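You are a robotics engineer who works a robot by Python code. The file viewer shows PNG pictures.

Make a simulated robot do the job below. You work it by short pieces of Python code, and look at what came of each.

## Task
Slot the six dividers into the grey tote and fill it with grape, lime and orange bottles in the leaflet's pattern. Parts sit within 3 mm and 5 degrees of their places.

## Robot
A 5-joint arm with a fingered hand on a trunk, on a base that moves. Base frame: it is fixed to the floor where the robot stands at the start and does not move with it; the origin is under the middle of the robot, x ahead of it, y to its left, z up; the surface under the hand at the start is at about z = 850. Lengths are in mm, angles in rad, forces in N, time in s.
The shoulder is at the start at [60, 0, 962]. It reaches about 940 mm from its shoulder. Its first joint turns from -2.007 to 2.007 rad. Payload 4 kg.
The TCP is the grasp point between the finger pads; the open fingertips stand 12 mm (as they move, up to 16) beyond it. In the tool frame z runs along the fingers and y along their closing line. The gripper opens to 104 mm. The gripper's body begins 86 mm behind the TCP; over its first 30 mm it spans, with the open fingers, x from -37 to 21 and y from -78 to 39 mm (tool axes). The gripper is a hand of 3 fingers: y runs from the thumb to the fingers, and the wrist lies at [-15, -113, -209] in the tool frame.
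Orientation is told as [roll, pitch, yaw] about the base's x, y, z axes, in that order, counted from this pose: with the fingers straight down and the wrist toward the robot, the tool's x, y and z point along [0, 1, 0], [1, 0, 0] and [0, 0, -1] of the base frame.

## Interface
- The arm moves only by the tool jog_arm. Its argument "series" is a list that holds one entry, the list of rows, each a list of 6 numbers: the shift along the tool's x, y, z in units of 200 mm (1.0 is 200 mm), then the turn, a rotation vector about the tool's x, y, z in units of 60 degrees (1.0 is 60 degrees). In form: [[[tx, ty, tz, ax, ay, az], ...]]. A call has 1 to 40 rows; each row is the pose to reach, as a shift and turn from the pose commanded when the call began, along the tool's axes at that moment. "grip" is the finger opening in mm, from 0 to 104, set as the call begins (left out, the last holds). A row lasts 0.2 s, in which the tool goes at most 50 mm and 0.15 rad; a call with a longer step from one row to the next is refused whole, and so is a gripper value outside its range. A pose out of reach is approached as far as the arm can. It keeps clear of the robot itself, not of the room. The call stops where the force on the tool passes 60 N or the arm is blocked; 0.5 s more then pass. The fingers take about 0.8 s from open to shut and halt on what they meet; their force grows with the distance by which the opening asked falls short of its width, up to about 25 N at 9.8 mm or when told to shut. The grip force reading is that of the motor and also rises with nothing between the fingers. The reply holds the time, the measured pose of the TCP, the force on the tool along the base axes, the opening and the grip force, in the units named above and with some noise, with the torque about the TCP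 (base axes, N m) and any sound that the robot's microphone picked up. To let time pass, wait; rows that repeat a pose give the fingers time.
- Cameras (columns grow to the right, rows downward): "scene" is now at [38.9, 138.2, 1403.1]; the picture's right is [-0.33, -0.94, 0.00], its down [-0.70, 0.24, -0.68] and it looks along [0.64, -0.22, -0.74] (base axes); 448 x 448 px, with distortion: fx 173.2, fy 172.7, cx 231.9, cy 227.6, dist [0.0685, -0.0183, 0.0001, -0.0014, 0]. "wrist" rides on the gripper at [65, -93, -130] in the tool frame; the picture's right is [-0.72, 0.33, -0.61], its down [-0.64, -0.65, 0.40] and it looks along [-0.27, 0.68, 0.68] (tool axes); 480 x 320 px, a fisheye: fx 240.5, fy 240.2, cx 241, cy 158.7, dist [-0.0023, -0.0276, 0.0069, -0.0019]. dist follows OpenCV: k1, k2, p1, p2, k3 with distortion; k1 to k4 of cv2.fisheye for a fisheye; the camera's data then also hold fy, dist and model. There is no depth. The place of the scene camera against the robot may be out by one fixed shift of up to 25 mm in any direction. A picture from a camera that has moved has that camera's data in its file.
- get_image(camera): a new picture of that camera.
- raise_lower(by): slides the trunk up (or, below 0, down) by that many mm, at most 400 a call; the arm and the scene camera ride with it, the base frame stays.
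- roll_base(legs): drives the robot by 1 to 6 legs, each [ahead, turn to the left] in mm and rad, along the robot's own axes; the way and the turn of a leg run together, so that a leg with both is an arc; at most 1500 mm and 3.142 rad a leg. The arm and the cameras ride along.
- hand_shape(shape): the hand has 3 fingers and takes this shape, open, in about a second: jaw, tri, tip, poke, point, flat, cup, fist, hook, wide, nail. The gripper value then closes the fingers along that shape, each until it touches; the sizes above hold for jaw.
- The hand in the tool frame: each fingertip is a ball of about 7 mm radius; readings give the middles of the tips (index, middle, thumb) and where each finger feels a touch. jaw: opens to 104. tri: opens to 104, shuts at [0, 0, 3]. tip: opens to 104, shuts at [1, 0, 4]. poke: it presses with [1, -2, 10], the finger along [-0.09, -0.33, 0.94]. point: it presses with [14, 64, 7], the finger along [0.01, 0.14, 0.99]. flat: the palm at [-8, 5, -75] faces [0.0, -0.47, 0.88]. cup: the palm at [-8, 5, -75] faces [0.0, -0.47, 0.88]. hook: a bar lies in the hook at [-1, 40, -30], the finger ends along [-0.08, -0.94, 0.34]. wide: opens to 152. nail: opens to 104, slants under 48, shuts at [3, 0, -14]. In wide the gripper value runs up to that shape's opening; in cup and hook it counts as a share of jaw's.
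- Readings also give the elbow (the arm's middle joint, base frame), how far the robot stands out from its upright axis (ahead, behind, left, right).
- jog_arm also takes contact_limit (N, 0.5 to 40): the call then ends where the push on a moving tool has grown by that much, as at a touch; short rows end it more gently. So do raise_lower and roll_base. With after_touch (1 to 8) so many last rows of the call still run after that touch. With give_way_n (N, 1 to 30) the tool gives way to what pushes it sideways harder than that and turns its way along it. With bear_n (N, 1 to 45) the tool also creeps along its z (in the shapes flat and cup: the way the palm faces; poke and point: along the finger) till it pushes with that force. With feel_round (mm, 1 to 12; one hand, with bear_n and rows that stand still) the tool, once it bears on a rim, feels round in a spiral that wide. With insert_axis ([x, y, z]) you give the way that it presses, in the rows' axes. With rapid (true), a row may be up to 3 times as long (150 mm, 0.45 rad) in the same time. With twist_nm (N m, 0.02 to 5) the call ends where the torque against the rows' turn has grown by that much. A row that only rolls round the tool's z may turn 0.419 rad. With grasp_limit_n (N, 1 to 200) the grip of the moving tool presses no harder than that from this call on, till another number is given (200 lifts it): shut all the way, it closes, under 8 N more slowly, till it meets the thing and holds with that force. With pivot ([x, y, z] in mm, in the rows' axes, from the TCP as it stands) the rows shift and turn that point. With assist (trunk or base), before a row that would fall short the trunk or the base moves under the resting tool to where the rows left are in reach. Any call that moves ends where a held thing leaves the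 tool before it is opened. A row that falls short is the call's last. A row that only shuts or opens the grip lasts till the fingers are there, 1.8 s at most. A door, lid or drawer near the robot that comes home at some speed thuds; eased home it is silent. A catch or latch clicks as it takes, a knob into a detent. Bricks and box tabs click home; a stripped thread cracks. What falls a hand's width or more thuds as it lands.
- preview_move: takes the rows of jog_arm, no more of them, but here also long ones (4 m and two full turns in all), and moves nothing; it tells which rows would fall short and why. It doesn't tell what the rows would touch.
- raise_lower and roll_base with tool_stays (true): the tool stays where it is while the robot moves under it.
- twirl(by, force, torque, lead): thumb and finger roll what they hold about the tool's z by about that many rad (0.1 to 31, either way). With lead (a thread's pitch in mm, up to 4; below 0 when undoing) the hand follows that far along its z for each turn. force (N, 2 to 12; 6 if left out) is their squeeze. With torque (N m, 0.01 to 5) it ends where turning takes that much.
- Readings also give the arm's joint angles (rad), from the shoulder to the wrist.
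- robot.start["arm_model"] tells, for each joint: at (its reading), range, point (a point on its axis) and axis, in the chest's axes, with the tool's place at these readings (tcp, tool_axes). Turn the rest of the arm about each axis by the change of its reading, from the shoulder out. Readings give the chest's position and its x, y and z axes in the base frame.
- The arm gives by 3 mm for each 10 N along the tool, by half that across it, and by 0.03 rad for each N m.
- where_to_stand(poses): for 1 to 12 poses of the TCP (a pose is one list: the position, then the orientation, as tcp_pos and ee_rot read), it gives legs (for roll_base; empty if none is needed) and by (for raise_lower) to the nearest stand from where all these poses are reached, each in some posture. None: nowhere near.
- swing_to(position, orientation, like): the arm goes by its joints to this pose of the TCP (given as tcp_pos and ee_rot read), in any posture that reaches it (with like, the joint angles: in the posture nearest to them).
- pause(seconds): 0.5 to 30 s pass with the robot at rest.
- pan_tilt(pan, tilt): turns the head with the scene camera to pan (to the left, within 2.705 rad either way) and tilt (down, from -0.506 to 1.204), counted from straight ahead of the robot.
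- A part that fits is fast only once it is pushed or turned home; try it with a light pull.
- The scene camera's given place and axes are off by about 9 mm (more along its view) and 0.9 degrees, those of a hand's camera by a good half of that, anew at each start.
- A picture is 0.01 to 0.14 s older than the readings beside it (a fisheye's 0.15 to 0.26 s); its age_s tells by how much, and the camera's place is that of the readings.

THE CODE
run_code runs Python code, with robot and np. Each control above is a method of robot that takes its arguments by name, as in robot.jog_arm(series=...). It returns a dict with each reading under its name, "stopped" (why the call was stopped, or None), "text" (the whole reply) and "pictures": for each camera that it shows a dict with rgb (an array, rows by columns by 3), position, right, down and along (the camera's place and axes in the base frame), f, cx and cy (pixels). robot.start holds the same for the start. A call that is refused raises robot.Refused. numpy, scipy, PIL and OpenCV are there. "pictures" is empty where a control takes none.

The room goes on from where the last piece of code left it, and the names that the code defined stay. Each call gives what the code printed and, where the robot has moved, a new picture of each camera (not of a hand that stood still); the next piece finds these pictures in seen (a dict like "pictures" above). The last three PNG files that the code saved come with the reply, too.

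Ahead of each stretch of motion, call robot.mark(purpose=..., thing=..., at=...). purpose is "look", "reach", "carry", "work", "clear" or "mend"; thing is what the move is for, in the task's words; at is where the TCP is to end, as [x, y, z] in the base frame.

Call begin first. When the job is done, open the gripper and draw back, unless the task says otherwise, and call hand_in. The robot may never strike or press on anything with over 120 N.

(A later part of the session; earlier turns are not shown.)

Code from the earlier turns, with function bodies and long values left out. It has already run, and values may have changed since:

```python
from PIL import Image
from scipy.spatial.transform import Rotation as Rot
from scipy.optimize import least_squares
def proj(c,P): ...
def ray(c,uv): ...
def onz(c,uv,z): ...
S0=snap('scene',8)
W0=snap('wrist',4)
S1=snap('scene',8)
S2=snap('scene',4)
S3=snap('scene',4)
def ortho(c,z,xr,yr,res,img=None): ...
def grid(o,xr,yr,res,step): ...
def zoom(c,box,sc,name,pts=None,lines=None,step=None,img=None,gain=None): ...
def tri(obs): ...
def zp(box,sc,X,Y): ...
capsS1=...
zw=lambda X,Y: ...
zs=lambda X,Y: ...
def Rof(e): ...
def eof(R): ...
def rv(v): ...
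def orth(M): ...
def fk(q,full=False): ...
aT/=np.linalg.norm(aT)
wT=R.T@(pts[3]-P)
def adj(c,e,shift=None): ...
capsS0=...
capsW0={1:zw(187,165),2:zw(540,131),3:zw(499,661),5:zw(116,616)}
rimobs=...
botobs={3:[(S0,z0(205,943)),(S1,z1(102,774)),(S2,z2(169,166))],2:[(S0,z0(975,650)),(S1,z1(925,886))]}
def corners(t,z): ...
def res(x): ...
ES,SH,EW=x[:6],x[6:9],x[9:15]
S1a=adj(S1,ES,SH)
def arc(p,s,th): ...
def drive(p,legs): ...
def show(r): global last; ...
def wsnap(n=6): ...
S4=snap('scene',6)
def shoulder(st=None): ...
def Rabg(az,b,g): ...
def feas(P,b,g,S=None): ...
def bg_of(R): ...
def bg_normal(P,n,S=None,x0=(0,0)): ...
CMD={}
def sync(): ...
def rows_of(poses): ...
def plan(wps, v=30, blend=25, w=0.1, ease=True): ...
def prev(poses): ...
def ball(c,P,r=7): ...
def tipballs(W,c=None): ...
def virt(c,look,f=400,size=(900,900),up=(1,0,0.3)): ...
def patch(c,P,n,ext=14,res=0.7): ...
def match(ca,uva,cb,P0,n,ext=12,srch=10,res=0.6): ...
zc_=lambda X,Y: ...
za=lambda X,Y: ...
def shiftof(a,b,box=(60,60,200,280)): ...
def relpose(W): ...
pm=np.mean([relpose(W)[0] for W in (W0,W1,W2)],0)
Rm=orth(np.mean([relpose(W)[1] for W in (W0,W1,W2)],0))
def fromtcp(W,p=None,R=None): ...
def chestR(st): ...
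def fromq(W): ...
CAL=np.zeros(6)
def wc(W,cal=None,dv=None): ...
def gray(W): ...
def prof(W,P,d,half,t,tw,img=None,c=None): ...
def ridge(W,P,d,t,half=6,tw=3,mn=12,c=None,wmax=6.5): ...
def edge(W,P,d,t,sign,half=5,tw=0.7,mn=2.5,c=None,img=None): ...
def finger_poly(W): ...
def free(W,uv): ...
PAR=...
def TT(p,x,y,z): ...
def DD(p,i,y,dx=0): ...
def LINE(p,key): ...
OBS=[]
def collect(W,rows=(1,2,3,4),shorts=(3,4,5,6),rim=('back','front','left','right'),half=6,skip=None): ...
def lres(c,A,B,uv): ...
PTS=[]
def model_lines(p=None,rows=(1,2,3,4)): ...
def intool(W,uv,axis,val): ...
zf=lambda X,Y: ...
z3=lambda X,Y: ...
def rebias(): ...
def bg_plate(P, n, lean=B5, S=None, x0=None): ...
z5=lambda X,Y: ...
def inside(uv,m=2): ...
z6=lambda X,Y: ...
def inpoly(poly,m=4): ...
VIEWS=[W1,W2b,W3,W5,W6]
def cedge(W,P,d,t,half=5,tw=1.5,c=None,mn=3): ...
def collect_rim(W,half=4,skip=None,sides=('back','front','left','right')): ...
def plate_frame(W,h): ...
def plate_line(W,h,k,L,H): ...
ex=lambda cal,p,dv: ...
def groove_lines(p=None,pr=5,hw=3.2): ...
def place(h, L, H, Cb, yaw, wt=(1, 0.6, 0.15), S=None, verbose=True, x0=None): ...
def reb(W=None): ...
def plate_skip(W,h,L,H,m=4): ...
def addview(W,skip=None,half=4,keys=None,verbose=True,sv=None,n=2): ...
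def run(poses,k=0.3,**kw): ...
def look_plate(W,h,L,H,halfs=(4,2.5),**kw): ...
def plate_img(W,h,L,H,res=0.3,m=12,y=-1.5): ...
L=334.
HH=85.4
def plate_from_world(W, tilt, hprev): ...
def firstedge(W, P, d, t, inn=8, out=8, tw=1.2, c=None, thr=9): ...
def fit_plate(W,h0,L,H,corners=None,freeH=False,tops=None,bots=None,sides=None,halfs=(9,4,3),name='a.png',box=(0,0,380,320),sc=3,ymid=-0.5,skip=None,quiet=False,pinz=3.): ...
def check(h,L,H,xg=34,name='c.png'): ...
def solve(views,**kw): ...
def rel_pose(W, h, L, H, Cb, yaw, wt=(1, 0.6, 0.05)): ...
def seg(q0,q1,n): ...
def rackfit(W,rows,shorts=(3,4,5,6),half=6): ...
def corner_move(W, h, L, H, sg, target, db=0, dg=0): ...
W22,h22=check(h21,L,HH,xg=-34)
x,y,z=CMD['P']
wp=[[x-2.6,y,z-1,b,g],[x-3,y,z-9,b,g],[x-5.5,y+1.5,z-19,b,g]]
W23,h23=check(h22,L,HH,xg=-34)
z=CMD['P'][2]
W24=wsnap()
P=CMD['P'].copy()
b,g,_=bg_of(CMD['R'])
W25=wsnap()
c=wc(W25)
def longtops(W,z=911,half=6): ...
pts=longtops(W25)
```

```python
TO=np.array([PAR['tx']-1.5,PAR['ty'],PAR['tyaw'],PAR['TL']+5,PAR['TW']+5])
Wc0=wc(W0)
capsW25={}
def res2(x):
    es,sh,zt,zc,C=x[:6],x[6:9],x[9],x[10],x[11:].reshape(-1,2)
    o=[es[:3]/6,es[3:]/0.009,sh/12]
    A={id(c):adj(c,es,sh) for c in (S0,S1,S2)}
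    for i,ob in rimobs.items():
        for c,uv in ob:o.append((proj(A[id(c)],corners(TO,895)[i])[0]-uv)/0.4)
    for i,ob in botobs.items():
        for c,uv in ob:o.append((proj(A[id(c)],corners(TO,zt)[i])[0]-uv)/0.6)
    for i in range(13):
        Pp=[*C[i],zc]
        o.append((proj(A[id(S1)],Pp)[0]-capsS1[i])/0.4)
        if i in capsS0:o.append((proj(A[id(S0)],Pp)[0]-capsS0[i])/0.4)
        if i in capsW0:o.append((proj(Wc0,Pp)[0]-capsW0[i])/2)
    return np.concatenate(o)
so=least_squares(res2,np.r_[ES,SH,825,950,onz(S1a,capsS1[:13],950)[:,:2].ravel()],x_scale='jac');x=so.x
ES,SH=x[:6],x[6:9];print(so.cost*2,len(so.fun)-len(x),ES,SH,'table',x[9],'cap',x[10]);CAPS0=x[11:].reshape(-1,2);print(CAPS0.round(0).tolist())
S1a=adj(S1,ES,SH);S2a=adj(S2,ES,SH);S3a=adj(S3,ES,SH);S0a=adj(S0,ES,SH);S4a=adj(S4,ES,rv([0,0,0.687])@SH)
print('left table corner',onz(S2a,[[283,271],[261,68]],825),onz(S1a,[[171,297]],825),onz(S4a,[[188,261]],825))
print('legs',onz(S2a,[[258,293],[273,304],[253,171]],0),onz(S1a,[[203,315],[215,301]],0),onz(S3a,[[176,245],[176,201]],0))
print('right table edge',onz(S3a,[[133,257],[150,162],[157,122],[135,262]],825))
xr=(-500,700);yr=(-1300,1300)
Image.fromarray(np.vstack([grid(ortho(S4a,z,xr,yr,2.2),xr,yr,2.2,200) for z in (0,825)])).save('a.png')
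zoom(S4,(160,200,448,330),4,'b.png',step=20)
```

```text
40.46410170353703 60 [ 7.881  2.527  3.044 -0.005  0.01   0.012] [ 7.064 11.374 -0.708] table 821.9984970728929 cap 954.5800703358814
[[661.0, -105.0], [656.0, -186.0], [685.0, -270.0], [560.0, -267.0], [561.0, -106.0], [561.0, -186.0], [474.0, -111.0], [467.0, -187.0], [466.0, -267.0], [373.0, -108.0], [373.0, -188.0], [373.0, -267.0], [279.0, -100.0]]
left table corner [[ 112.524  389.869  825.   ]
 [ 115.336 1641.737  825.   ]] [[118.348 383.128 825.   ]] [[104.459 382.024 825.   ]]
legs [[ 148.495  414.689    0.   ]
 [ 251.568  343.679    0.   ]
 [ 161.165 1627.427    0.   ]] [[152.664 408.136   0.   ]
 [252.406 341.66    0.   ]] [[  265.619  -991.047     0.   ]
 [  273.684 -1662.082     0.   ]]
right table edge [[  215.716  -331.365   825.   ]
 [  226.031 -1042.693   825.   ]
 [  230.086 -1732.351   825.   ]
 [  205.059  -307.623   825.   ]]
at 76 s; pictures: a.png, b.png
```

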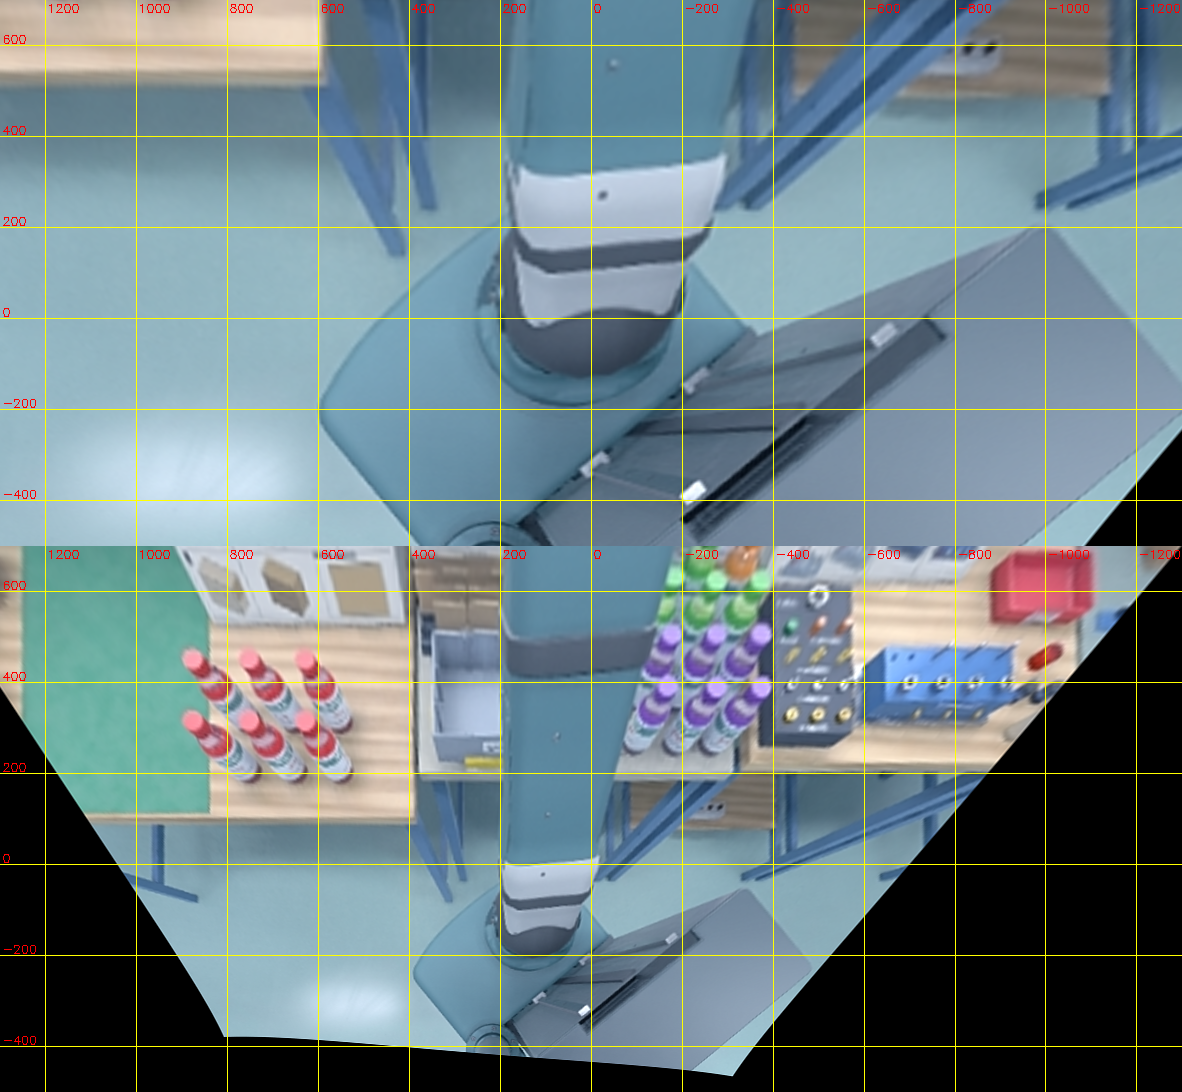

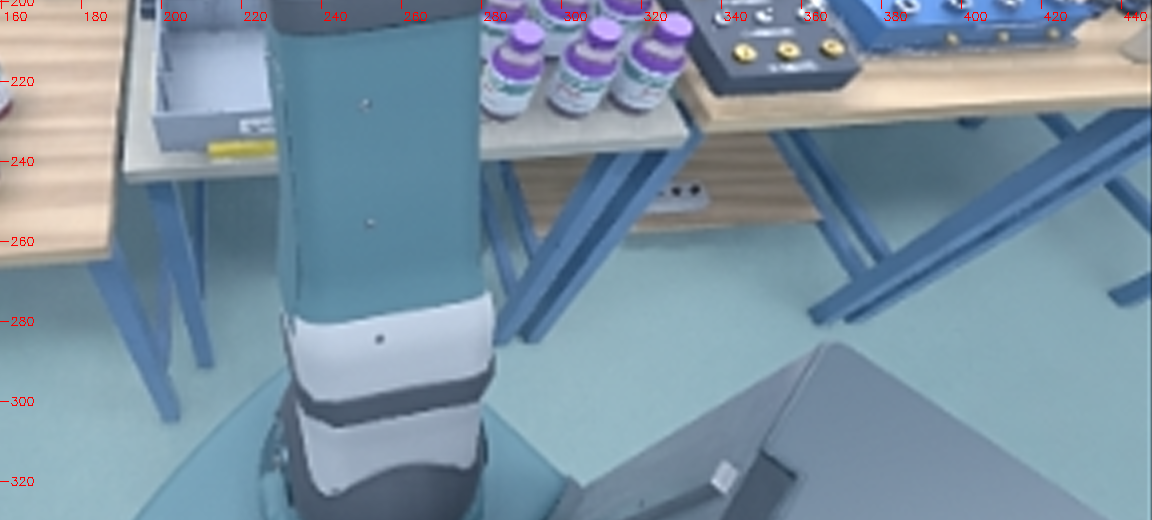

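```python
def wrap(a): return (a+np.pi)%(2*np.pi)-np.pi
def Sof(p): return np.array([p[0]+60*np.cos(p[2]),p[1]+60*np.sin(p[2]),1092.])
def basepose():
    c=last['chest position'];a=last['chest axes'][0];q=last['robot x, y, heading']
    return np.array([(c[0]+q[0])/2,(c[1]+q[1])/2,np.arctan2(a[1],a[0])])
def clearance(p0,legs):
    obs=[((145,425),286),((245,350),286),((243,-285),286),((243,-345),286),((247,-985),286)];m=1e9;p=np.array(p0);mt=1e9
    for s,th in legs:
        for t in np.linspace(0,1,40):
            q=arc(p,s*t,th*t)
            m=min(m,min(np.hypot(q[0]-o[0],q[1]-o[1])-rr for o,rr in obs))
            mt=min(mt,np.hypot(105-q[0],max(0,380-q[1])),205-q[0])
        p=arc(p,s,th)
    return round(m),round(mt)
MN=rv([0.112,0,0.035])@np.array([0,1.,0])
def bg_m(P,n,m,S=None,x0=(-0.1,0)):
    n=np.array(n,float);return least_squares(lambda v:feas(P,v[0],v[1],S)[0]@m-n,x0).x
def wristd(P,b,g,S):
    R,az=feas(P,b,g,S);return np.linalg.norm(P+R@wT-S),az
def stands(Pp,Pq,xA=-172,xB=-75,turn=np.pi/2):
    def f(v,det=False):
        A=np.array([xA,v[0],v[1]]);B=arc(A,v[2],turn);b,g=bg_m(Pp,[1,0,0],MN,Sof(A),(-0.3,0.7))
        dA,azA=wristd(Pp,b,g,Sof(A));dB,azB=wristd(Pq,b,g,Sof(B))
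        if det:return A,B,v[2],b,g,dA,dB,azA,azB
        return [B[0]-xB,(azB-azA-np.pi/2)*500,dA-dB]
    return f(least_squares(f,[Pp[1]+400,0.87,-1300],x_scale=[1,0.002,1]).x,True)
JOBS=[(543.5,267,265),(573.5,267,197),(543.5,56,129.5),(573.5,56,62)]
for xp,yp,yq in JOBS:
    A,B,s,b,g,dA,dB,azA,azB=stands(np.array([xp,yp,960.]),np.array([339,yq,960.]))
    R=feas([xp,yp,960.],b,g,Sof(A))[0]
    print(A.round(2),B.round(2),'s',round(s),'b,g',round(b,3),round(g,3),'wrist',round(dA),'az',np.degrees([azA,azB]).round(1),'rel',np.degrees(azA-A[2]).round(1),'tilt',np.degrees(np.arcsin(R[2,0])).round(1),clearance(A,[(s,np.pi/2)]))
A,B,s,bA,gA,dA,dB,azA,azB=stands(np.array([543.5,267,960.]),np.array([339,265,960.]))
p0=basepose();print(p0)
for th1 in (1.1,1.2,1.3,1.4):
    so=least_squares(lambda v:drive(p0,[(v[0],th1),(v[1],A[2]-p0[2]-th1)])[:2]-A[:2],[150,450])
    lg=[(so.x[0],th1),(so.x[1],A[2]-p0[2]-th1)];print(np.round(lg,2).tolist(),clearance(p0,lg))
S=shoulder();azc=p0[2]+azA-A[2];Pc=np.array([S[0]+620*np.cos(azc),S[1]+620*np.sin(azc),1060]);print(Pc)
pp=plan([[295,60,1050,-0.2,0.2],[*Pc,bA,gA]],v=35,w=0.12,blend=60);print(len(pp));prev(pp)
```

```text
[-172.    681.      0.87] [ -75.   -450.5     2.44] s -1261 b,g -0.313 -0.893 wrist 646 az [-32.9  57.1] rel -82.8 tilt -39.6 (49, 277)
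[-172.    681.      0.86] [ -75.   -548.5     2.43] s -1370 b,g -0.297 -0.862 wrist 673 az [-31.9  58.1] rel -81.4 tilt -37.9 (92, 277)
[-172.    470.      0.88] [ -75.   -586.      2.45] s -1178 b,g -0.313 -0.893 wrist 646 az [-32.9  57.1] rel -83.2 tilt -39.6 (34, 277)
[-172.    470.      0.87] [ -75.   -683.5     2.44] s -1286 b,g -0.297 -0.862 wrist 674 az [-31.9  58.1] rel -81.7 tilt -37.9 (34, 277)
[-208.95   121.65     0.688]
[[-1126.09, 1.1], [1675.71, -0.92]] (121, 277)
[[-815.26, 1.2], [1378.79, -1.02]] (121, 277)
[[-496.58, 1.3], [1074.35, -1.12]] (121, 277)
[[-169.86, 1.4], [762.21, -1.22]] (121, 277)
[ 287.653 -266.103 1060.   ]
15
preview: every row is in reach
fingertips at the last pose, as now bent (base frame): [[303.0, -264.0, 1054.0], [302.0, -277.0, 1065.0], [274.0, -266.0, 1057.0]]
at 76 s; pictures: scene, wrist
```

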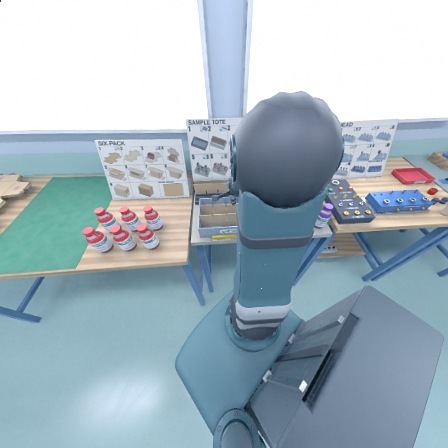

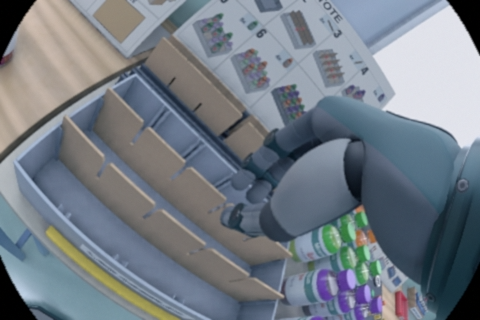

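```python
def three(p0,A,r1=110,r2=110):
    def lg(v):
        t1=v[1]-p0[2];t2=A[2]-v[1];sg=np.sign(v[0]);return [[float(sg*abs(t1)*r1),float(t1)],[float(v[0]),0.],[float(sg*abs(t2)*r2),float(t2)]]
    d=A[:2]-p0[:2];sg=np.sign(d[1]);so=least_squares(lambda v:drive(p0,lg(v))[:2]-A[:2],[sg*np.hypot(*d)*0.7,np.pi/2],x_scale=[1,0.002]);return lg(so.x)
lg=three(p0,A);print(lg,clearance(p0,lg),drive(p0,lg))
robot.mark(purpose="reach",thing="first short divider",at=[543,267,900])
run(pp,k=0)
def roll(legs,**kw):
    st0=last;b,g,_=bg_of(CMD['R']);e=CMD['P']-np.array(last['tcp_pos']);Rc0=chestR(last);Rcmd=CMD['R']
    r=robot.roll_base(legs=legs,**kw);show(r);D=chestR(r)@Rc0.T
    CMD['P']=np.array(r['tcp_pos'])+D@e;CMD['R']=D@Rcmd
    print('   base',basepose().round(3),'cmd-meas',Rot.from_matrix(CMD['R']@Rof(r['ee_rot']).T).as_rotvec().round(4))
    return r
r=roll(lg);print('wanted',A)
W26=wsnap()
zoom(wc(W26),(0,0,480,320),2.4,'c.png',lines=model_lines(rows=(3,4)))
```

```text
[[105.21243143425235, 0.956476649402294], [388.4101103645119, 0.0], [85.06249265631473, -0.7732953877846793]] (43, 277) [-172.     681.       0.871]
t 79.7 stop None tcp [288.7, -266.1, 1059.8] rot [-0.696, -0.067, -0.052] F [-0.5, -0.1, -0.1] T [-0.01, -0.02, 0.01] open 12.4 gf 0.0
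   q [1.415, 0.314, 0.0, 1.892, 0.0, -0.026, -0.897] base [-208.9, 121.3, 0.684] chest [-209.0, 121.8, 1092.2]
   > joints allow a turn about the tool's z of: [0.0, 0.0]
   err [ 1.   0.  -0.2] [-0.003 -0.003  0.003]
t 86.8 stop None tcp [389.0, 395.3, 1060.2] rot [-0.697, -0.066, 0.14] F [-0.8, -0.2, 1.0] T [-0.01, -0.01, 0.01] open 12.4 gf 0.0
   q [1.415, 0.312, 0.0, 1.895, 0.0, -0.026, -0.895] base [-175.6, 674.6, 0.884] chest [-173.7, 680.6, 1092.0]
   base [-174.65   677.6      0.881] cmd-meas [ 0.003  0.003 -0.002]
wanted [-172.     681.       0.871]
at 87 s; pictures: scene, wrist, c.png
```

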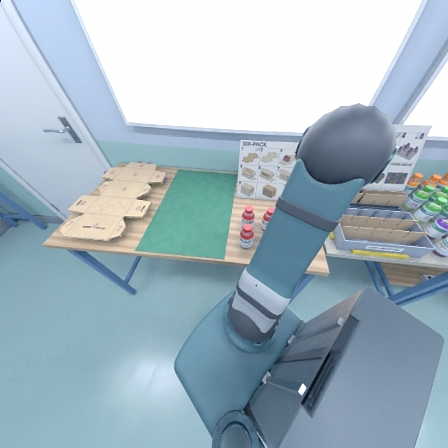

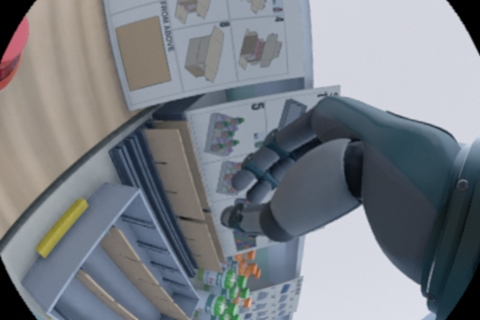

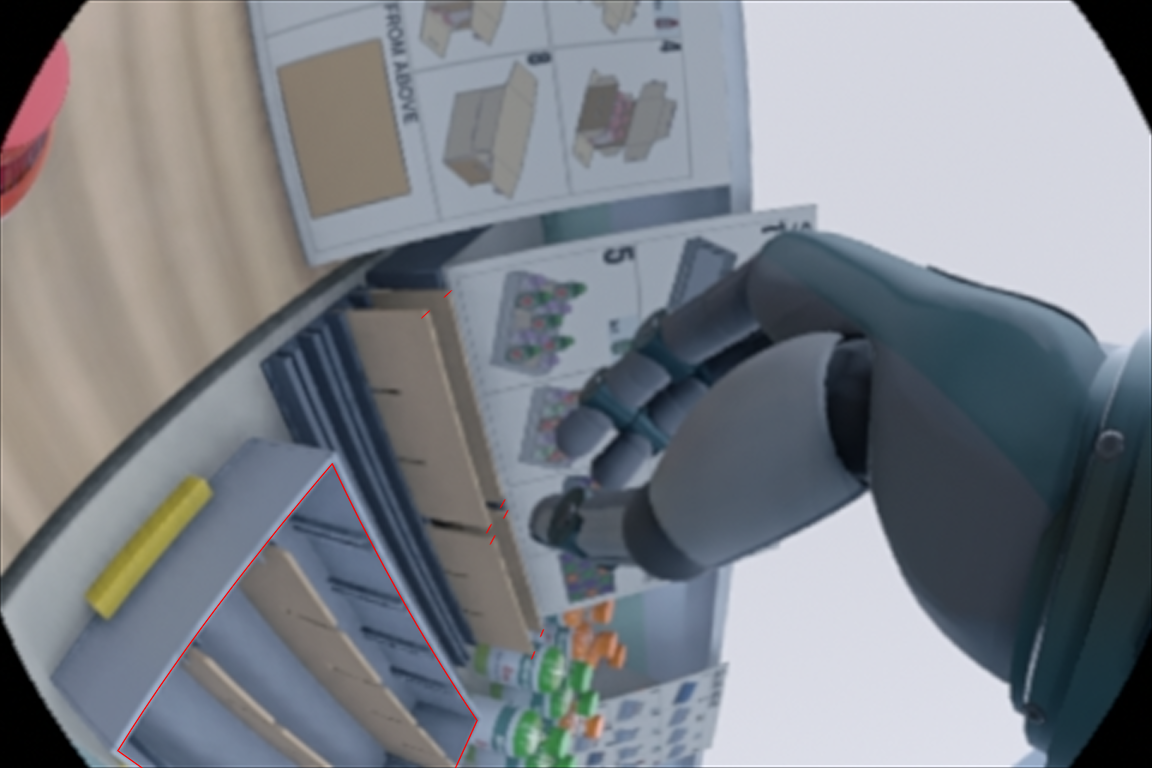

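```python
def basepose():
    c=last['chest position'];a=last['chest axes'][0];return np.array([c[0],c[1],np.arctan2(a[1],a[0])])
def refeas():
    b,g,az=bg_of(CMD['R']);Rf,azf=feas(CMD['P'],b,g);print('   off-plane',round(az-azf,4))
refeas()
b,g=bg_m([542,267,905],[1,0,0],MN,None,(-0.3,-0.9));print(b,g,wristd(np.array([542,267,905.]),b,g,shoulder()))
pp=plan([[505,300,1000,b,g],[542,267,940,b,g,18]],v=28,blend=30);prev(pp)
r=run(pp,grip=12.5,k=0.5)
W27=wsnap()
ob=rackfit(W27,(3,4))
zoom(wc(W27),(0,0,380,320),3,'c.png',pts=[o[2] for o in ob],lines=model_lines(rows=(3,4)))
```

```text
off-plane -0.0003
-0.3124514472250099 -0.8923751128497298 (np.float64(646.0322619408272), np.float64(-0.5743019070839995))
preview: every row is in reach
fingertips at the last pose, as now bent (base frame): [[558.0, 271.0, 934.0], [558.0, 258.0, 945.0], [529.0, 264.0, 937.0]]
t 89.4 stop None tcp [544.7, 268.8, 941.2] rot [-0.693, -0.063, 0.102] F [0.2, 0.6, -1.0] T [0.01, 0.02, 0.03] open 12.0 gf 0.0
   q [1.454, 1.051, 0.0, 0.981, 0.0, 0.154, -0.894] base [-175.6, 674.6, 0.884] chest [-173.7, 680.3, 1092.0]
   > joints allow a turn about the tool's z of: [0.0, 0.0]
   err [2.7 1.8 1.2] [-0.001  0.001  0.004]
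row 3 [(185, np.float64(546.7)), (220, np.float64(546.5)), (253, np.float64(546.4)), (287, np.float64(546.3)), (320, np.float64(546.1)), (355, np.float64(546.1)), (42, np.float64(546.9)), (76, np.float64(547.0)), (109, np.float64(546.7)), (144, np.float64(546.7))]
row 4 [(320, np.float64(576.0)), (355, np.float64(575.8))]
('end', 3, 1) [546.  367.9]; ('end', 3, -1) [547.  174.2]; ('end', 5, 1) [546.7 158.8]; ('end', 4, 1) [575.7 368.5];
at 89 s; pictures: scene, wrist, c.png
```

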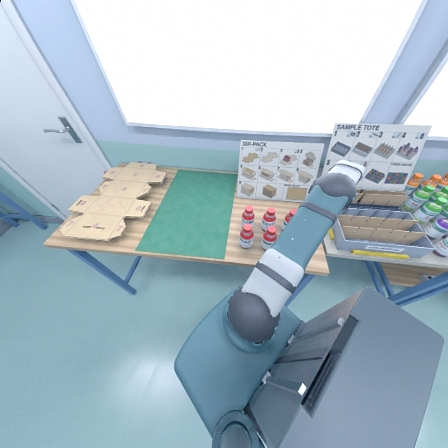

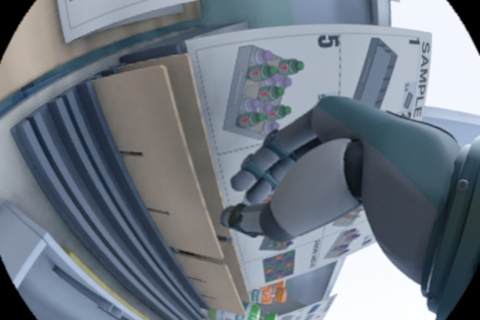

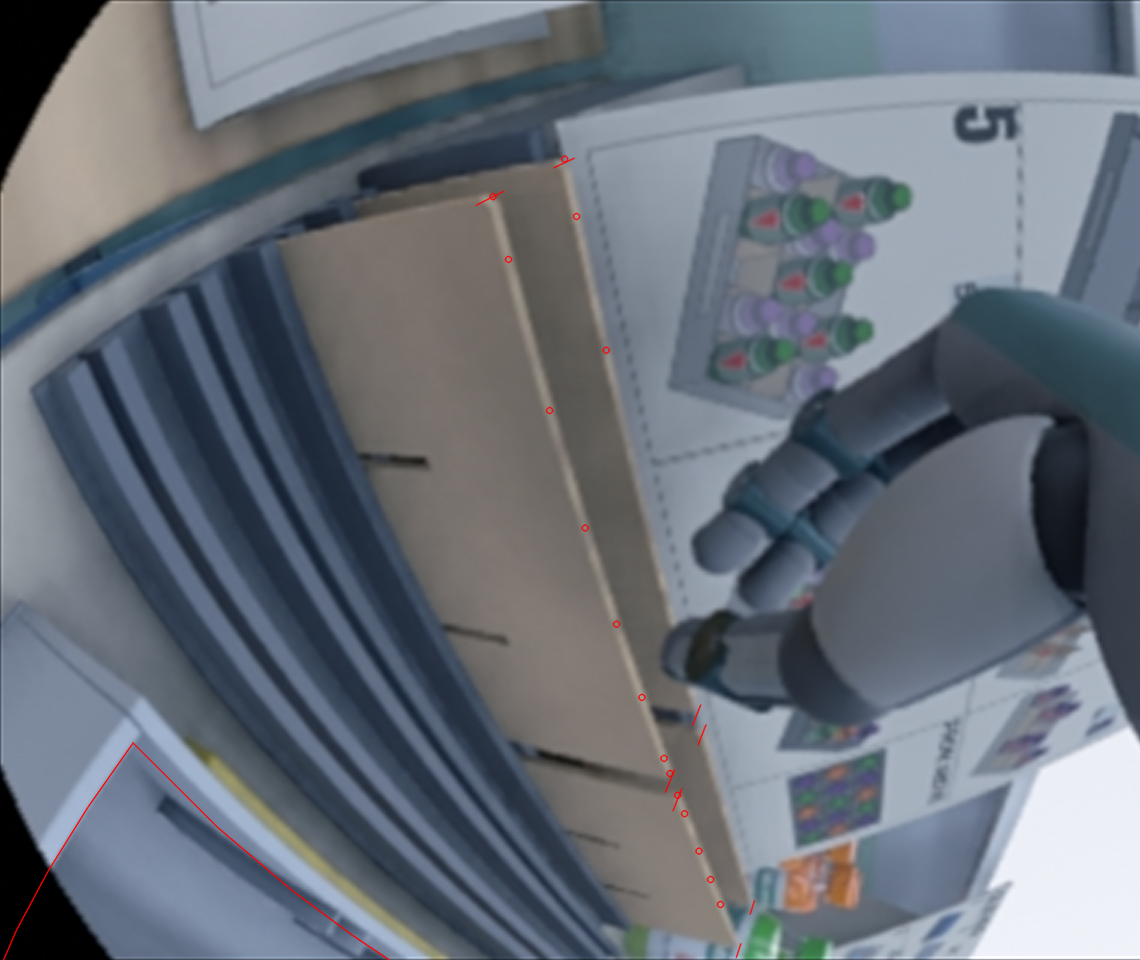

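```python
ID3=dict(right=np.array([1.,0,0]),down=np.array([0,1.,0]),along=np.array([0,0,1.]))
def whiten(W):
    a=W['R']@aT;u=np.r_[np.cross(a,-W['R']@wT),a];S=shoulder(W['st']);k=np.array([0,0,1.]);u2=np.r_[np.cross(k,W['tcp']-S),k]
    n=np.cross(k,a);n/=np.linalg.norm(n);u3=np.r_[np.cross(n,-W['R']@wT),n]
    C=np.diag([0.6**2]*3+[0.0012**2]*3)+0.007**2*np.outer(u,u)+0.0012**2*np.outer(u2,u2)+0.002**2*np.outer(u3,u3)
    C=C*W.get('loose',1)**2
    return np.linalg.cholesky(C)
def solve(views,keys=None,prior={},extra=None,verbose=True,fixcal=False,**kw):
    global CAL
    keys=[k for k in PAR if k!='pit'] if keys is None else keys;nv=len(views);ids={id(W):i for i,W in enumerate(views)};nk=len(keys)
    grp={}
    for W,key,uv,sg in OBS:
        if id(W) in ids:grp.setdefault((ids[id(W)],key),[]).append((uv,sg))
    rays={k:(ray(dict(views[k[0]],**ID3),np.array([o[0] for o in v])),np.array([o[1] for o in v])) for k,v in grp.items()}
    pts=[[(ids[id(W)],ray(dict(W,**ID3),uv)[0]) for W,uv in ob if id(W) in ids] for ob in PTS];pts=[q for q in pts if len(q)>1]
    p0=dict(PAR);sc=np.array([0.005 if 'yaw' in k else 1. for k in keys]);Ls=[whiten(W) for W in views];cs=np.array([1,1,1,.005,.005,.005]);cal0=CAL.copy()
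    def un(x):
        p=dict(p0);p.update({k:p0[k]+x[6+i]*sc[i] for i,k in enumerate(keys)});z=x[6+nk:].reshape(nv,6)
        return x[:6]*cs,p,np.array([Ls[i]@z[i] for i in range(nv)])
    rob=lambda e:np.sign(e)*np.sqrt(4*np.log1p(e*e/4))
    def f(x,det=False):
        cal,p,dv=un(x);o=[(cal-cal0)/cs*100 if fixcal else np.r_[cal[:3]/3.5,cal[3:]/0.007],x[6+nk:],x[6:6+nk]/30,np.array([(p[k]-v[0])/v[1] for k,v in prior.items()])];dd={}
        Rt=Rot.from_rotvec(dv[:,3:]).as_matrix()@np.array([W['R'] for W in views]);C=np.array([W['tcp'] for W in views])+dv[:,:3]+Rt@(pm+cal[:3]);Rc=Rt@(rv(cal[3:])@Rm);LL={}
        for (i,key),(d,sg) in rays.items():
            if key not in LL:LL[key]=LINE(p,key)
            A,B=LL[key];u=A-C[i];w=B-C[i];n=np.array([u[1]*w[2]-u[2]*w[1],u[2]*w[0]-u[0]*w[2],u[0]*w[1]-u[1]*w[0]]);n/=np.sqrt(n@n);e=240*d@(n@Rc[i]);dd[(i,key)]=e;o.append(rob(e/sg))
        for q in pts:
            ds=[Rc[i]@d for i,d in q];Ms=[np.eye(3)-np.outer(d,d) for d in ds]
            P=np.linalg.solve(sum(Ms),sum(M@C[i] for M,(i,_) in zip(Ms,q)))
            for M,(i,_) in zip(Ms,q):o.append(rob(240*M@(P-C[i])/np.linalg.norm(P-C[i])/0.3))
        if extra:o.append(extra(cal,p,dv))
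        return dd if det else np.concatenate(o)
    x0=np.r_[CAL/cs,np.zeros(nk),np.concatenate([np.linalg.solve(Ls[i],W.get('dv',np.zeros(6))) for i,W in enumerate(views)])]
    so=least_squares(f,x0,max_nfev=25,ftol=1e-5);cal,p,dv=un(so.x);sd=np.sqrt(np.diag(np.linalg.inv(so.jac.T@so.jac)))
    CAL=cal;PAR.update(p)
    for W,d in zip(views,dv):W['dv']=d
    if verbose:
        print('chi2',round(so.cost*2,1),'n',len(so.fun),'cal',cal[:3].round(2),cal[3:].round(4),'sd',sd[:3].round(2),(sd[3:6]*.005).round(4))
        print(' '.join('%s=%.4f(%.2g)'%(k,p[k],sd[6+i]*sc[i]) if 'yaw' in k else '%s=%.1f(%.1f)'%(k,p[k],sd[6+i]) for i,k in enumerate(keys)))
        for i,d in list(enumerate(dv))[-4:]:print('  view',i,d[:3].round(2),d[3:].round(4))
        print('  off:',[(k,np.round(v,1).tolist()) for k,v in f(so.x,True).items() if np.abs(np.median(v))>0.7])
VIEWS+= [W26,W27]
PRI=dict(dz=(909.2,0.6),d3=(544.3,0.8));ex=lambda cal,p,dv:np.array([(cal[1]+5)/1.2])
for it in range(2):
    OBS[:]=[o for o in OBS if not(o[0] is W26 or o[0] is W27)]+collect_rim(W26,half=4)+collect_rim(W27,half=4)+collect(W27,rows=(3,4),rim=(),half=4)+[o for o in collect(W26,rows=(3,4),rim=(),half=4)]
    OBS[:]=[o for o in OBS if not((o[0] is W26 or o[0] is W27) and o[1] in(('end',5,1),('end',5,-1),('end',6,1),('end',6,-1)))]
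    solve(VIEWS,prior=PRI,extra=ex,verbose=it==1)
zoom(wc(W27),(0,0,380,320),3,'c.png',pts=[o[2] for o in OBS if o[0] is W27],lines=model_lines(rows=(3,4)))
zoom(wc(W26),(0,100,280,320),4,'b.png',pts=[o[2] for o in OBS if o[0] is W26],lines=model_lines(rows=(3,4)))
ob=rackfit(W27,(3,4))
```

```text
chi2 185.5 n 861 cal [ 2.35 -4.53  0.09] [ 0.003 -0.005 -0.001] sd [1.07 0.79 0.82] [0.001 0.001 0.003]
tx=339.6(0.7) ty=165.1(1.0) tyaw=0.0026(0.0024) TL=334.0(0.8) TW=198.6(0.4) tz=895.6(0.6) dz=909.1(0.5) dyaw=0.0023(0.0026) d1=483.5(0.7) d2=513.9(0.7) d3=544.4(0.7) d4=574.5(0.7) dy1=165.6(1.1) dy2=165.6(1.1) DL=331.1(1.0) dy3=271.6(1.2) dy4=271.3(1.1) dy5=60.6(1.2) dy6=61.2(1.3) DS=196.7(0.6)
  view 19 [-0.78  0.39 -0.41] [0.001 0.002 0.   ]
  view 20 [-0.3  -1.18 -0.1 ] [-0.002  0.001 -0.001]
  view 21 [-0.44 -0.17 -0.12] [-0.002  0.001  0.   ]
  view 22 [ 0.07 -0.73  0.39] [-0.    -0.002 -0.001]
  off: [((1, ('end', 5, -1)), [1.9]), ((2, ('end', 4, -1)), [-0.7]), ((22, ('end', 3, -1)), [-1.1])]
row 3 [(187, np.float64(544.6)), (222, np.float64(544.4)), (255, np.float64(544.3)), (289, np.float64(544.3)), (322, np.float64(544.2)), (357, np.float64(544.1)), (44, np.float64(544.5)), (78, np.float64(544.6)), (111, np.float64(544.4)), (146, np.float64(544.5))]
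row 4 [(321, np.float64(573.9)), (356, np.float64(573.8))]
('end', 3, 1) [544.  374.3]; ('end', 3, -1) [544.8 176.4]; ('end', 5, 1) [544.5 161.2]; ('end', 4, 1) [573.7 369.6];
at 89 s; pictures: c.png, b.png
```

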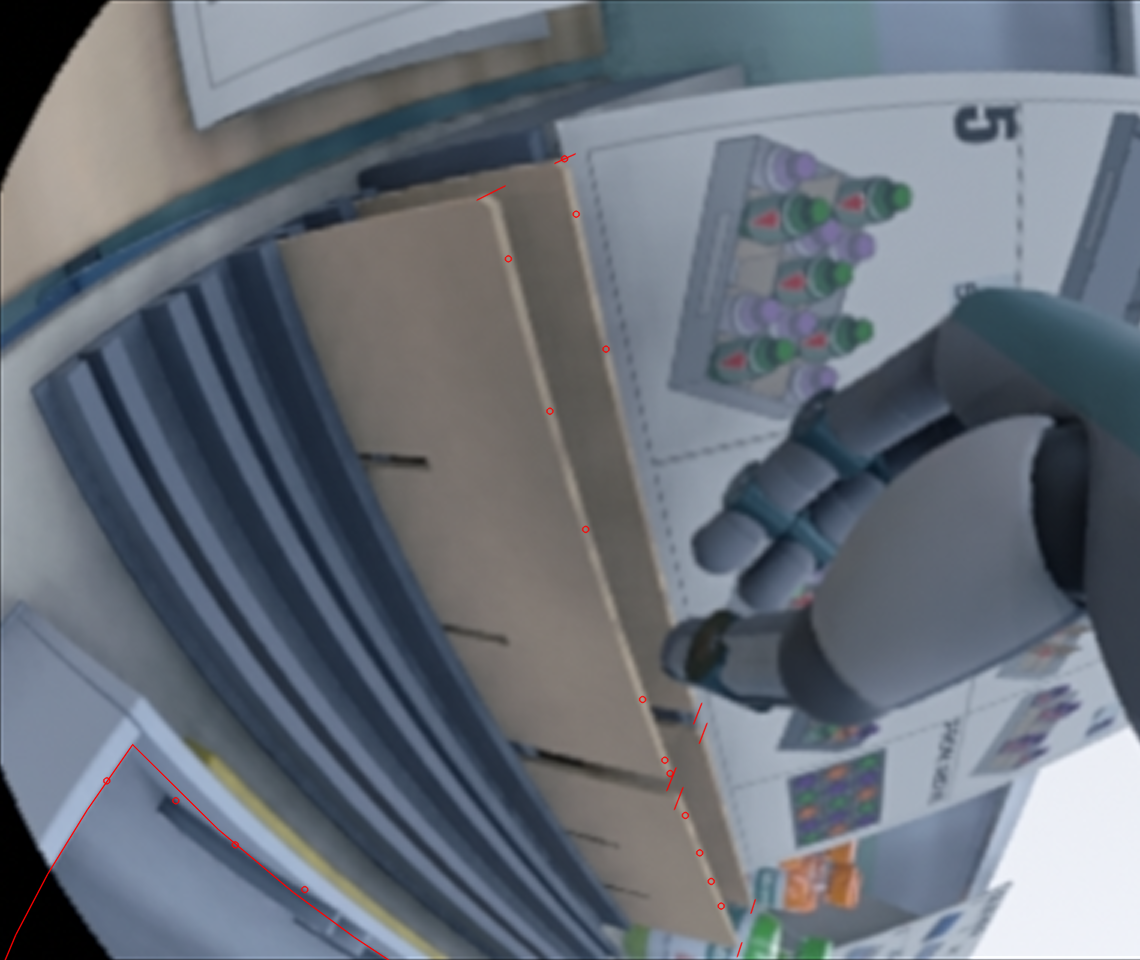

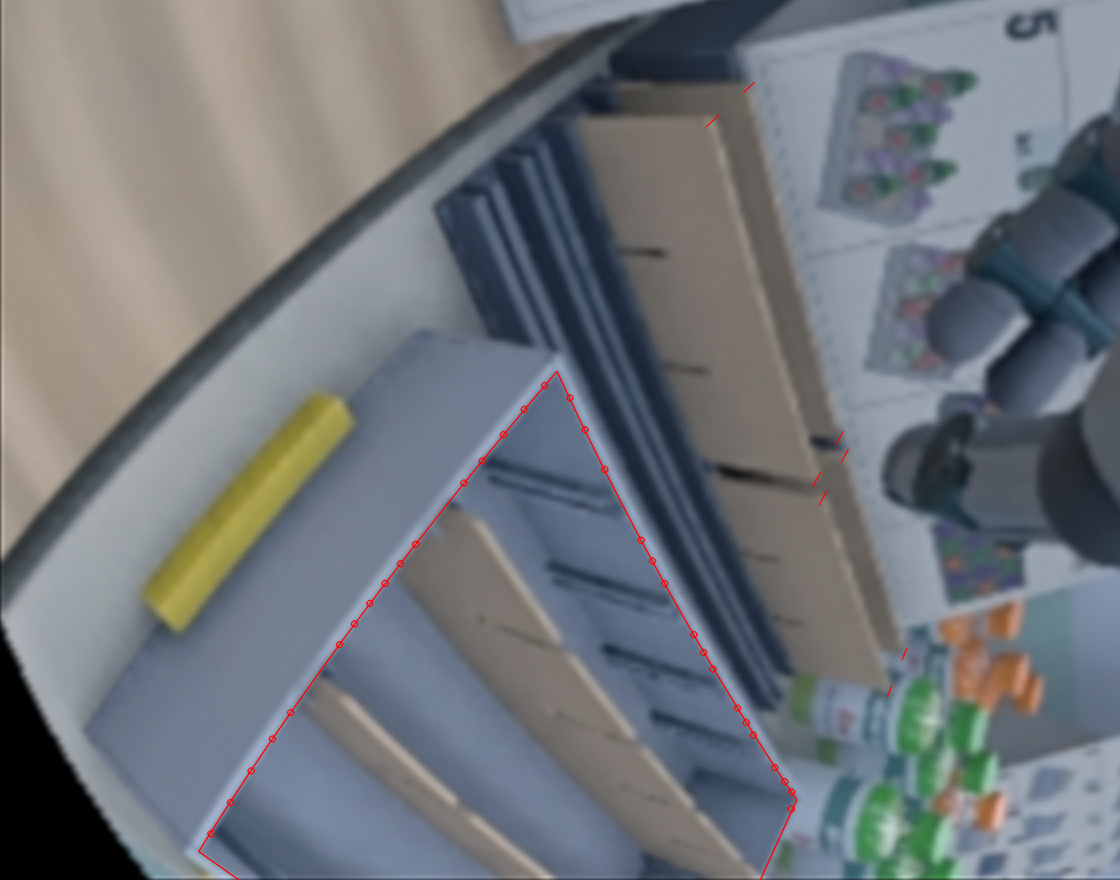

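```python
def collect_rim(W,half=4,skip=None,sides=('back','front','left','right'),ss0=None):
    p=PAR;out=[];c=wc(W);gray(W)
    for k in sides:
        A,B=LINE(p,(k,));t=(B-A)/200;M=(A+B)/2;d=M-TT(p,0,0,p['tz']);d/=np.linalg.norm(d)
        ss=ss0 or([-155,-140,-120,-80,-67,-52,-14,0,14,52,67,80,120,140,155] if k in('back','front') else [-92,-80,-68,-56,-46,-20,-12,-4,4,12,20,46,56,68,80,92])
        for s in ss:
            m=edge(W,M+t*s,d,t,+1,half=half,tw=2,c=c,mn=4)
            if m is not None and free(W,m[0]) and np.hypot(*(m[0]-[241,159]))<250 and not(skip and skip(m[0])):out.append((W,(k,),m[0],0.35))
    return out
z27=lambda X,Y:zp((0,0),3,X,Y)
OBS[:]=[o for o in OBS if not(o[0] is W27 and o[1][0] in('back','left','right','front','end'))]
c=wc(W27);new=[]
for s in (160,150,140,130,120,80,67,55):
    m=edge(W27,TT(PAR,PAR['TW']/2+2.5,s,PAR['tz']),[1,0,0],[0,1,0],+1,half=2.5,tw=1.5,c=c,mn=4)
    if m:new.append((W27,('back',),m[0],0.35))
for s in (94,88,82,76):
    m=edge(W27,TT(PAR,s,PAR['TL']/2,PAR['tz']),[0,1,0],[1,0,0],+1,half=3,tw=1.5,c=c,mn=4)
    if m:new.append((W27,('left',),m[0],0.35))
OBS+=new;print(len(new))
solve(VIEWS,prior=PRI,extra=ex)
zoom(wc(W27),(0,0,380,320),3,'c.png',pts=[o[2] for o in OBS if o[0] is W27],lines=model_lines(rows=(3,4)))
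ob=rackfit(W27,(3,4))
```

```text
8
chi2 187.7 n 863 cal [-0.43 -4.64 -0.31] [ 0.004 -0.006  0.004] sd [1.08 0.79 0.83] [0.001 0.001 0.003]
tx=339.4(0.7) ty=161.9(1.0) tyaw=-0.0031(0.0024) TL=334.6(0.8) TW=199.0(0.4) tz=895.7(0.6) dz=909.4(0.5) dyaw=-0.0029(0.0025) d1=483.6(0.7) d2=514.0(0.7) d3=544.5(0.7) d4=574.7(0.7) dy1=161.7(1.1) dy2=161.5(1.1) DL=331.4(1.1) dy3=267.3(1.2) dy4=267.0(1.2) dy5=56.2(1.2) dy6=56.6(1.2) DS=196.9(0.7)
  view 19 [-0.91  0.55 -0.47] [ 0.001  0.002 -0.   ]
  view 20 [-0.29 -0.99  0.04] [-0.001  0.001 -0.001]
  view 21 [-0.6   0.08 -0.49] [ 0.     0.001 -0.   ]
  view 22 [-1.82 -0.86  0.27] [-0.     0.002 -0.   ]
  off: [((1, ('end', 5, -1)), [1.9]), ((2, ('end', 4, -1)), [-0.8])]
row 3 [(182, np.float64(544.5)), (217, np.float64(544.6)), (250, np.float64(544.8)), (284, np.float64(544.8)), (317, np.float64(544.8)), (352, np.float64(544.8)), (39, np.float64(544.0)), (73, np.float64(544.5)), (106, np.float64(544.1)), (141, np.float64(544.4))]
row 4 [(317, np.float64(575.3)), (352, np.float64(575.2))]
('end', 3, 1) [544.9 366.1]; ('end', 3, -1) [544.7 169.1]; ('end', 5, 1) [544.2 153.7]; ('end', 4, 1) [575.2 366.5];
at 89 s; pictures: c.png
```

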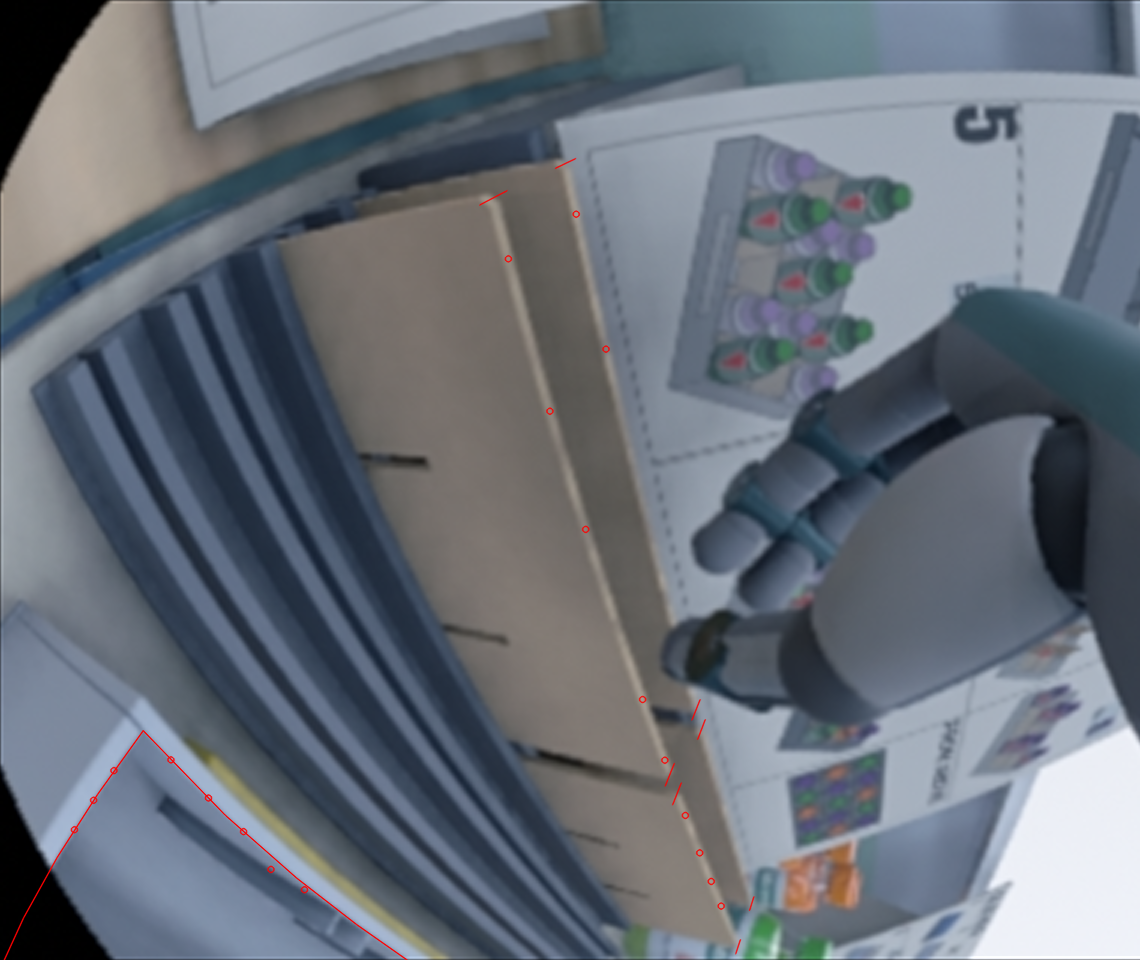

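```python
print(CMD['P'])
b,g,_=bg_of(CMD['R']);x=CMD['P'][0]
r=run(plan([[x,264.5,922,b,g,8],[x,264.5,906,b,g,5],[x-0.5,264.5,898.5,b,g,3]],blend=4,ease=False),contact_limit=5,k=0)
print(r['fingertips'])
W28=wsnap();zoom(wc(W28),(160,110,320,270),6,'a.png')
```

```text
[543.35 267.9  940.6 ]
t 92.0 stop stopped in row 8: the force on the tool changed by as much as was asked; the commanded pose now lies on the row's line, as far along as the tool got tcp [544.4, 264.8, 903.0] rot [-0.696, -0.067, 0.099] F [0.2, 0.1, 1.7] T [0.03, -0.06, 0.02] open 11.5 gf 0.0
   q [1.456, 1.117, 0.0, 0.967, 0.0, 0.096, -0.894] base [-175.6, 674.6, 0.884] chest [-174.0, 680.4, 1091.9]
   > touch: [-, [-6.0, 30.7, 1.1], -]
   > joints allow a turn about the tool's z of: [0.0, 0.0]
   > stopped in row 8: the force on the tool changed by as much as was asked; the commanded pose now lies on the row's line, as far along as the tool got
   err [ 1.3  0.3 -0.1] [-0.003 -0.004  0.001]
[[6.3, 12.8, 4.1], [-10.5, 12.8, 3.4], [-0.3, -14.8, 3.6]]
at 92 s; pictures: scene, wrist, a.png
```

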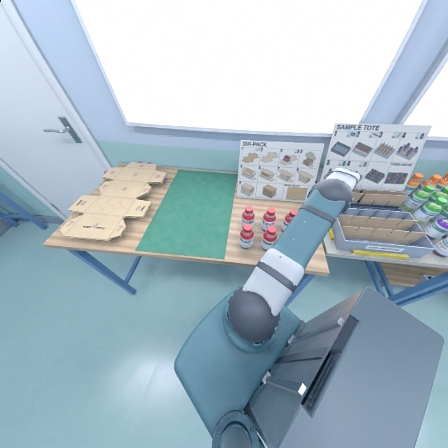

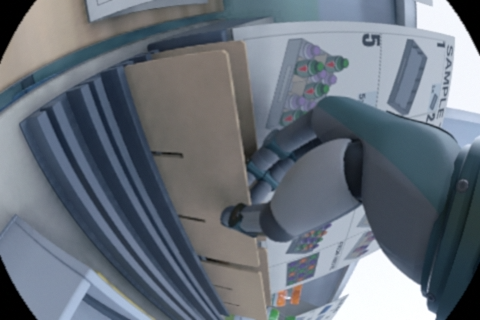

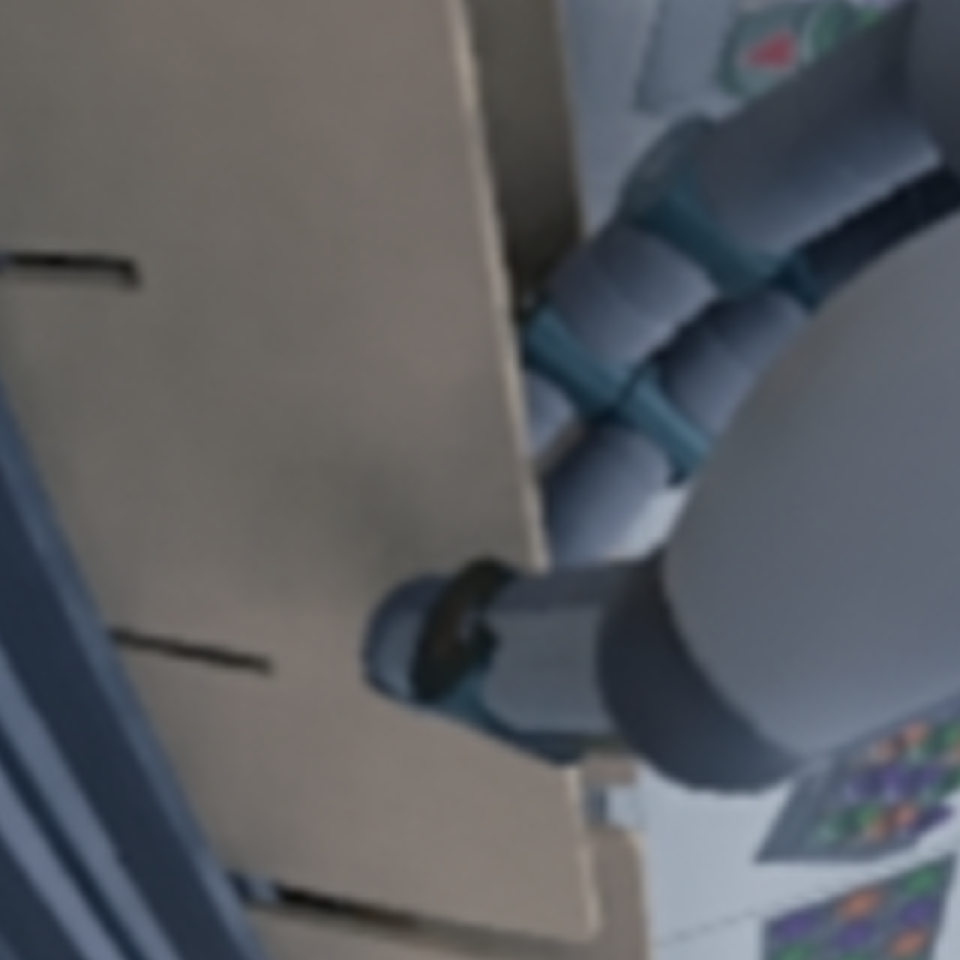

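```python
x=CMD['P'][0]
r=run(seg([*CMD['P'],b,g],[x-2.5,264.5,898.5,b,g],2),contact_limit=9,k=0);print(r['fingertips'])
r=run(seg([*CMD['P'],b,g],[x+0.5,264.5,898.7,b,g],3),grip=0,k=0);print(r['fingertips'])
W28=wsnap();zoom(wc(W28),(160,110,320,270),6,'a.png')
```

```text
t 92.9 stop None tcp [540.2, 263.9, 898.3] rot [-0.697, -0.062, 0.1] F [-0.2, 0.9, -0.5] T [-0.01, -0.01, -0.01] open 11.8 gf 0.1
   q [1.459, 1.115, 0.0, 0.983, 0.0, 0.084, -0.895] base [-175.6, 674.6, 0.884] chest [-173.9, 680.3, 1092.0]
   > touch: [-, [-8.7, 35.2, -4.4], -]
   > joints allow a turn about the tool's z of: [0.0, 0.0]
   err [-0.4 -0.6 -0.2] [-0.004  0.001  0.004]
[[6.3, 12.8, 4.1], [-10.5, 12.8, 3.4], [-0.3, -14.8, 3.6]]
t 94.1 stop None tcp [544.8, 264.1, 899.0] rot [-0.694, -0.064, 0.101] F [-0.1, -0.8, 0.3] T [0.02, -0.03, -0.01] open 0.0 gf 25.0
   q [1.457, 1.126, 0.0, 0.963, 0.0, 0.093, -0.895] base [-175.6, 674.6, 0.884] chest [-173.8, 680.3, 1092.0]
   > touch: [[5.8, 1.8, 3.2], [-9.9, 1.8, 3.1], [0.5, -0.6, 2.9]]
   > joints allow a turn about the tool's z of: [0.0, 0.0]
   err [ 1.2 -0.4  0.3] [-0.001 -0.001  0.003]
[[5.7, 6.1, 4.0], [-9.9, 6.7, 2.9], [-0.4, -6.2, 1.8]]
at 94 s; pictures: scene, wrist, a.png
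```

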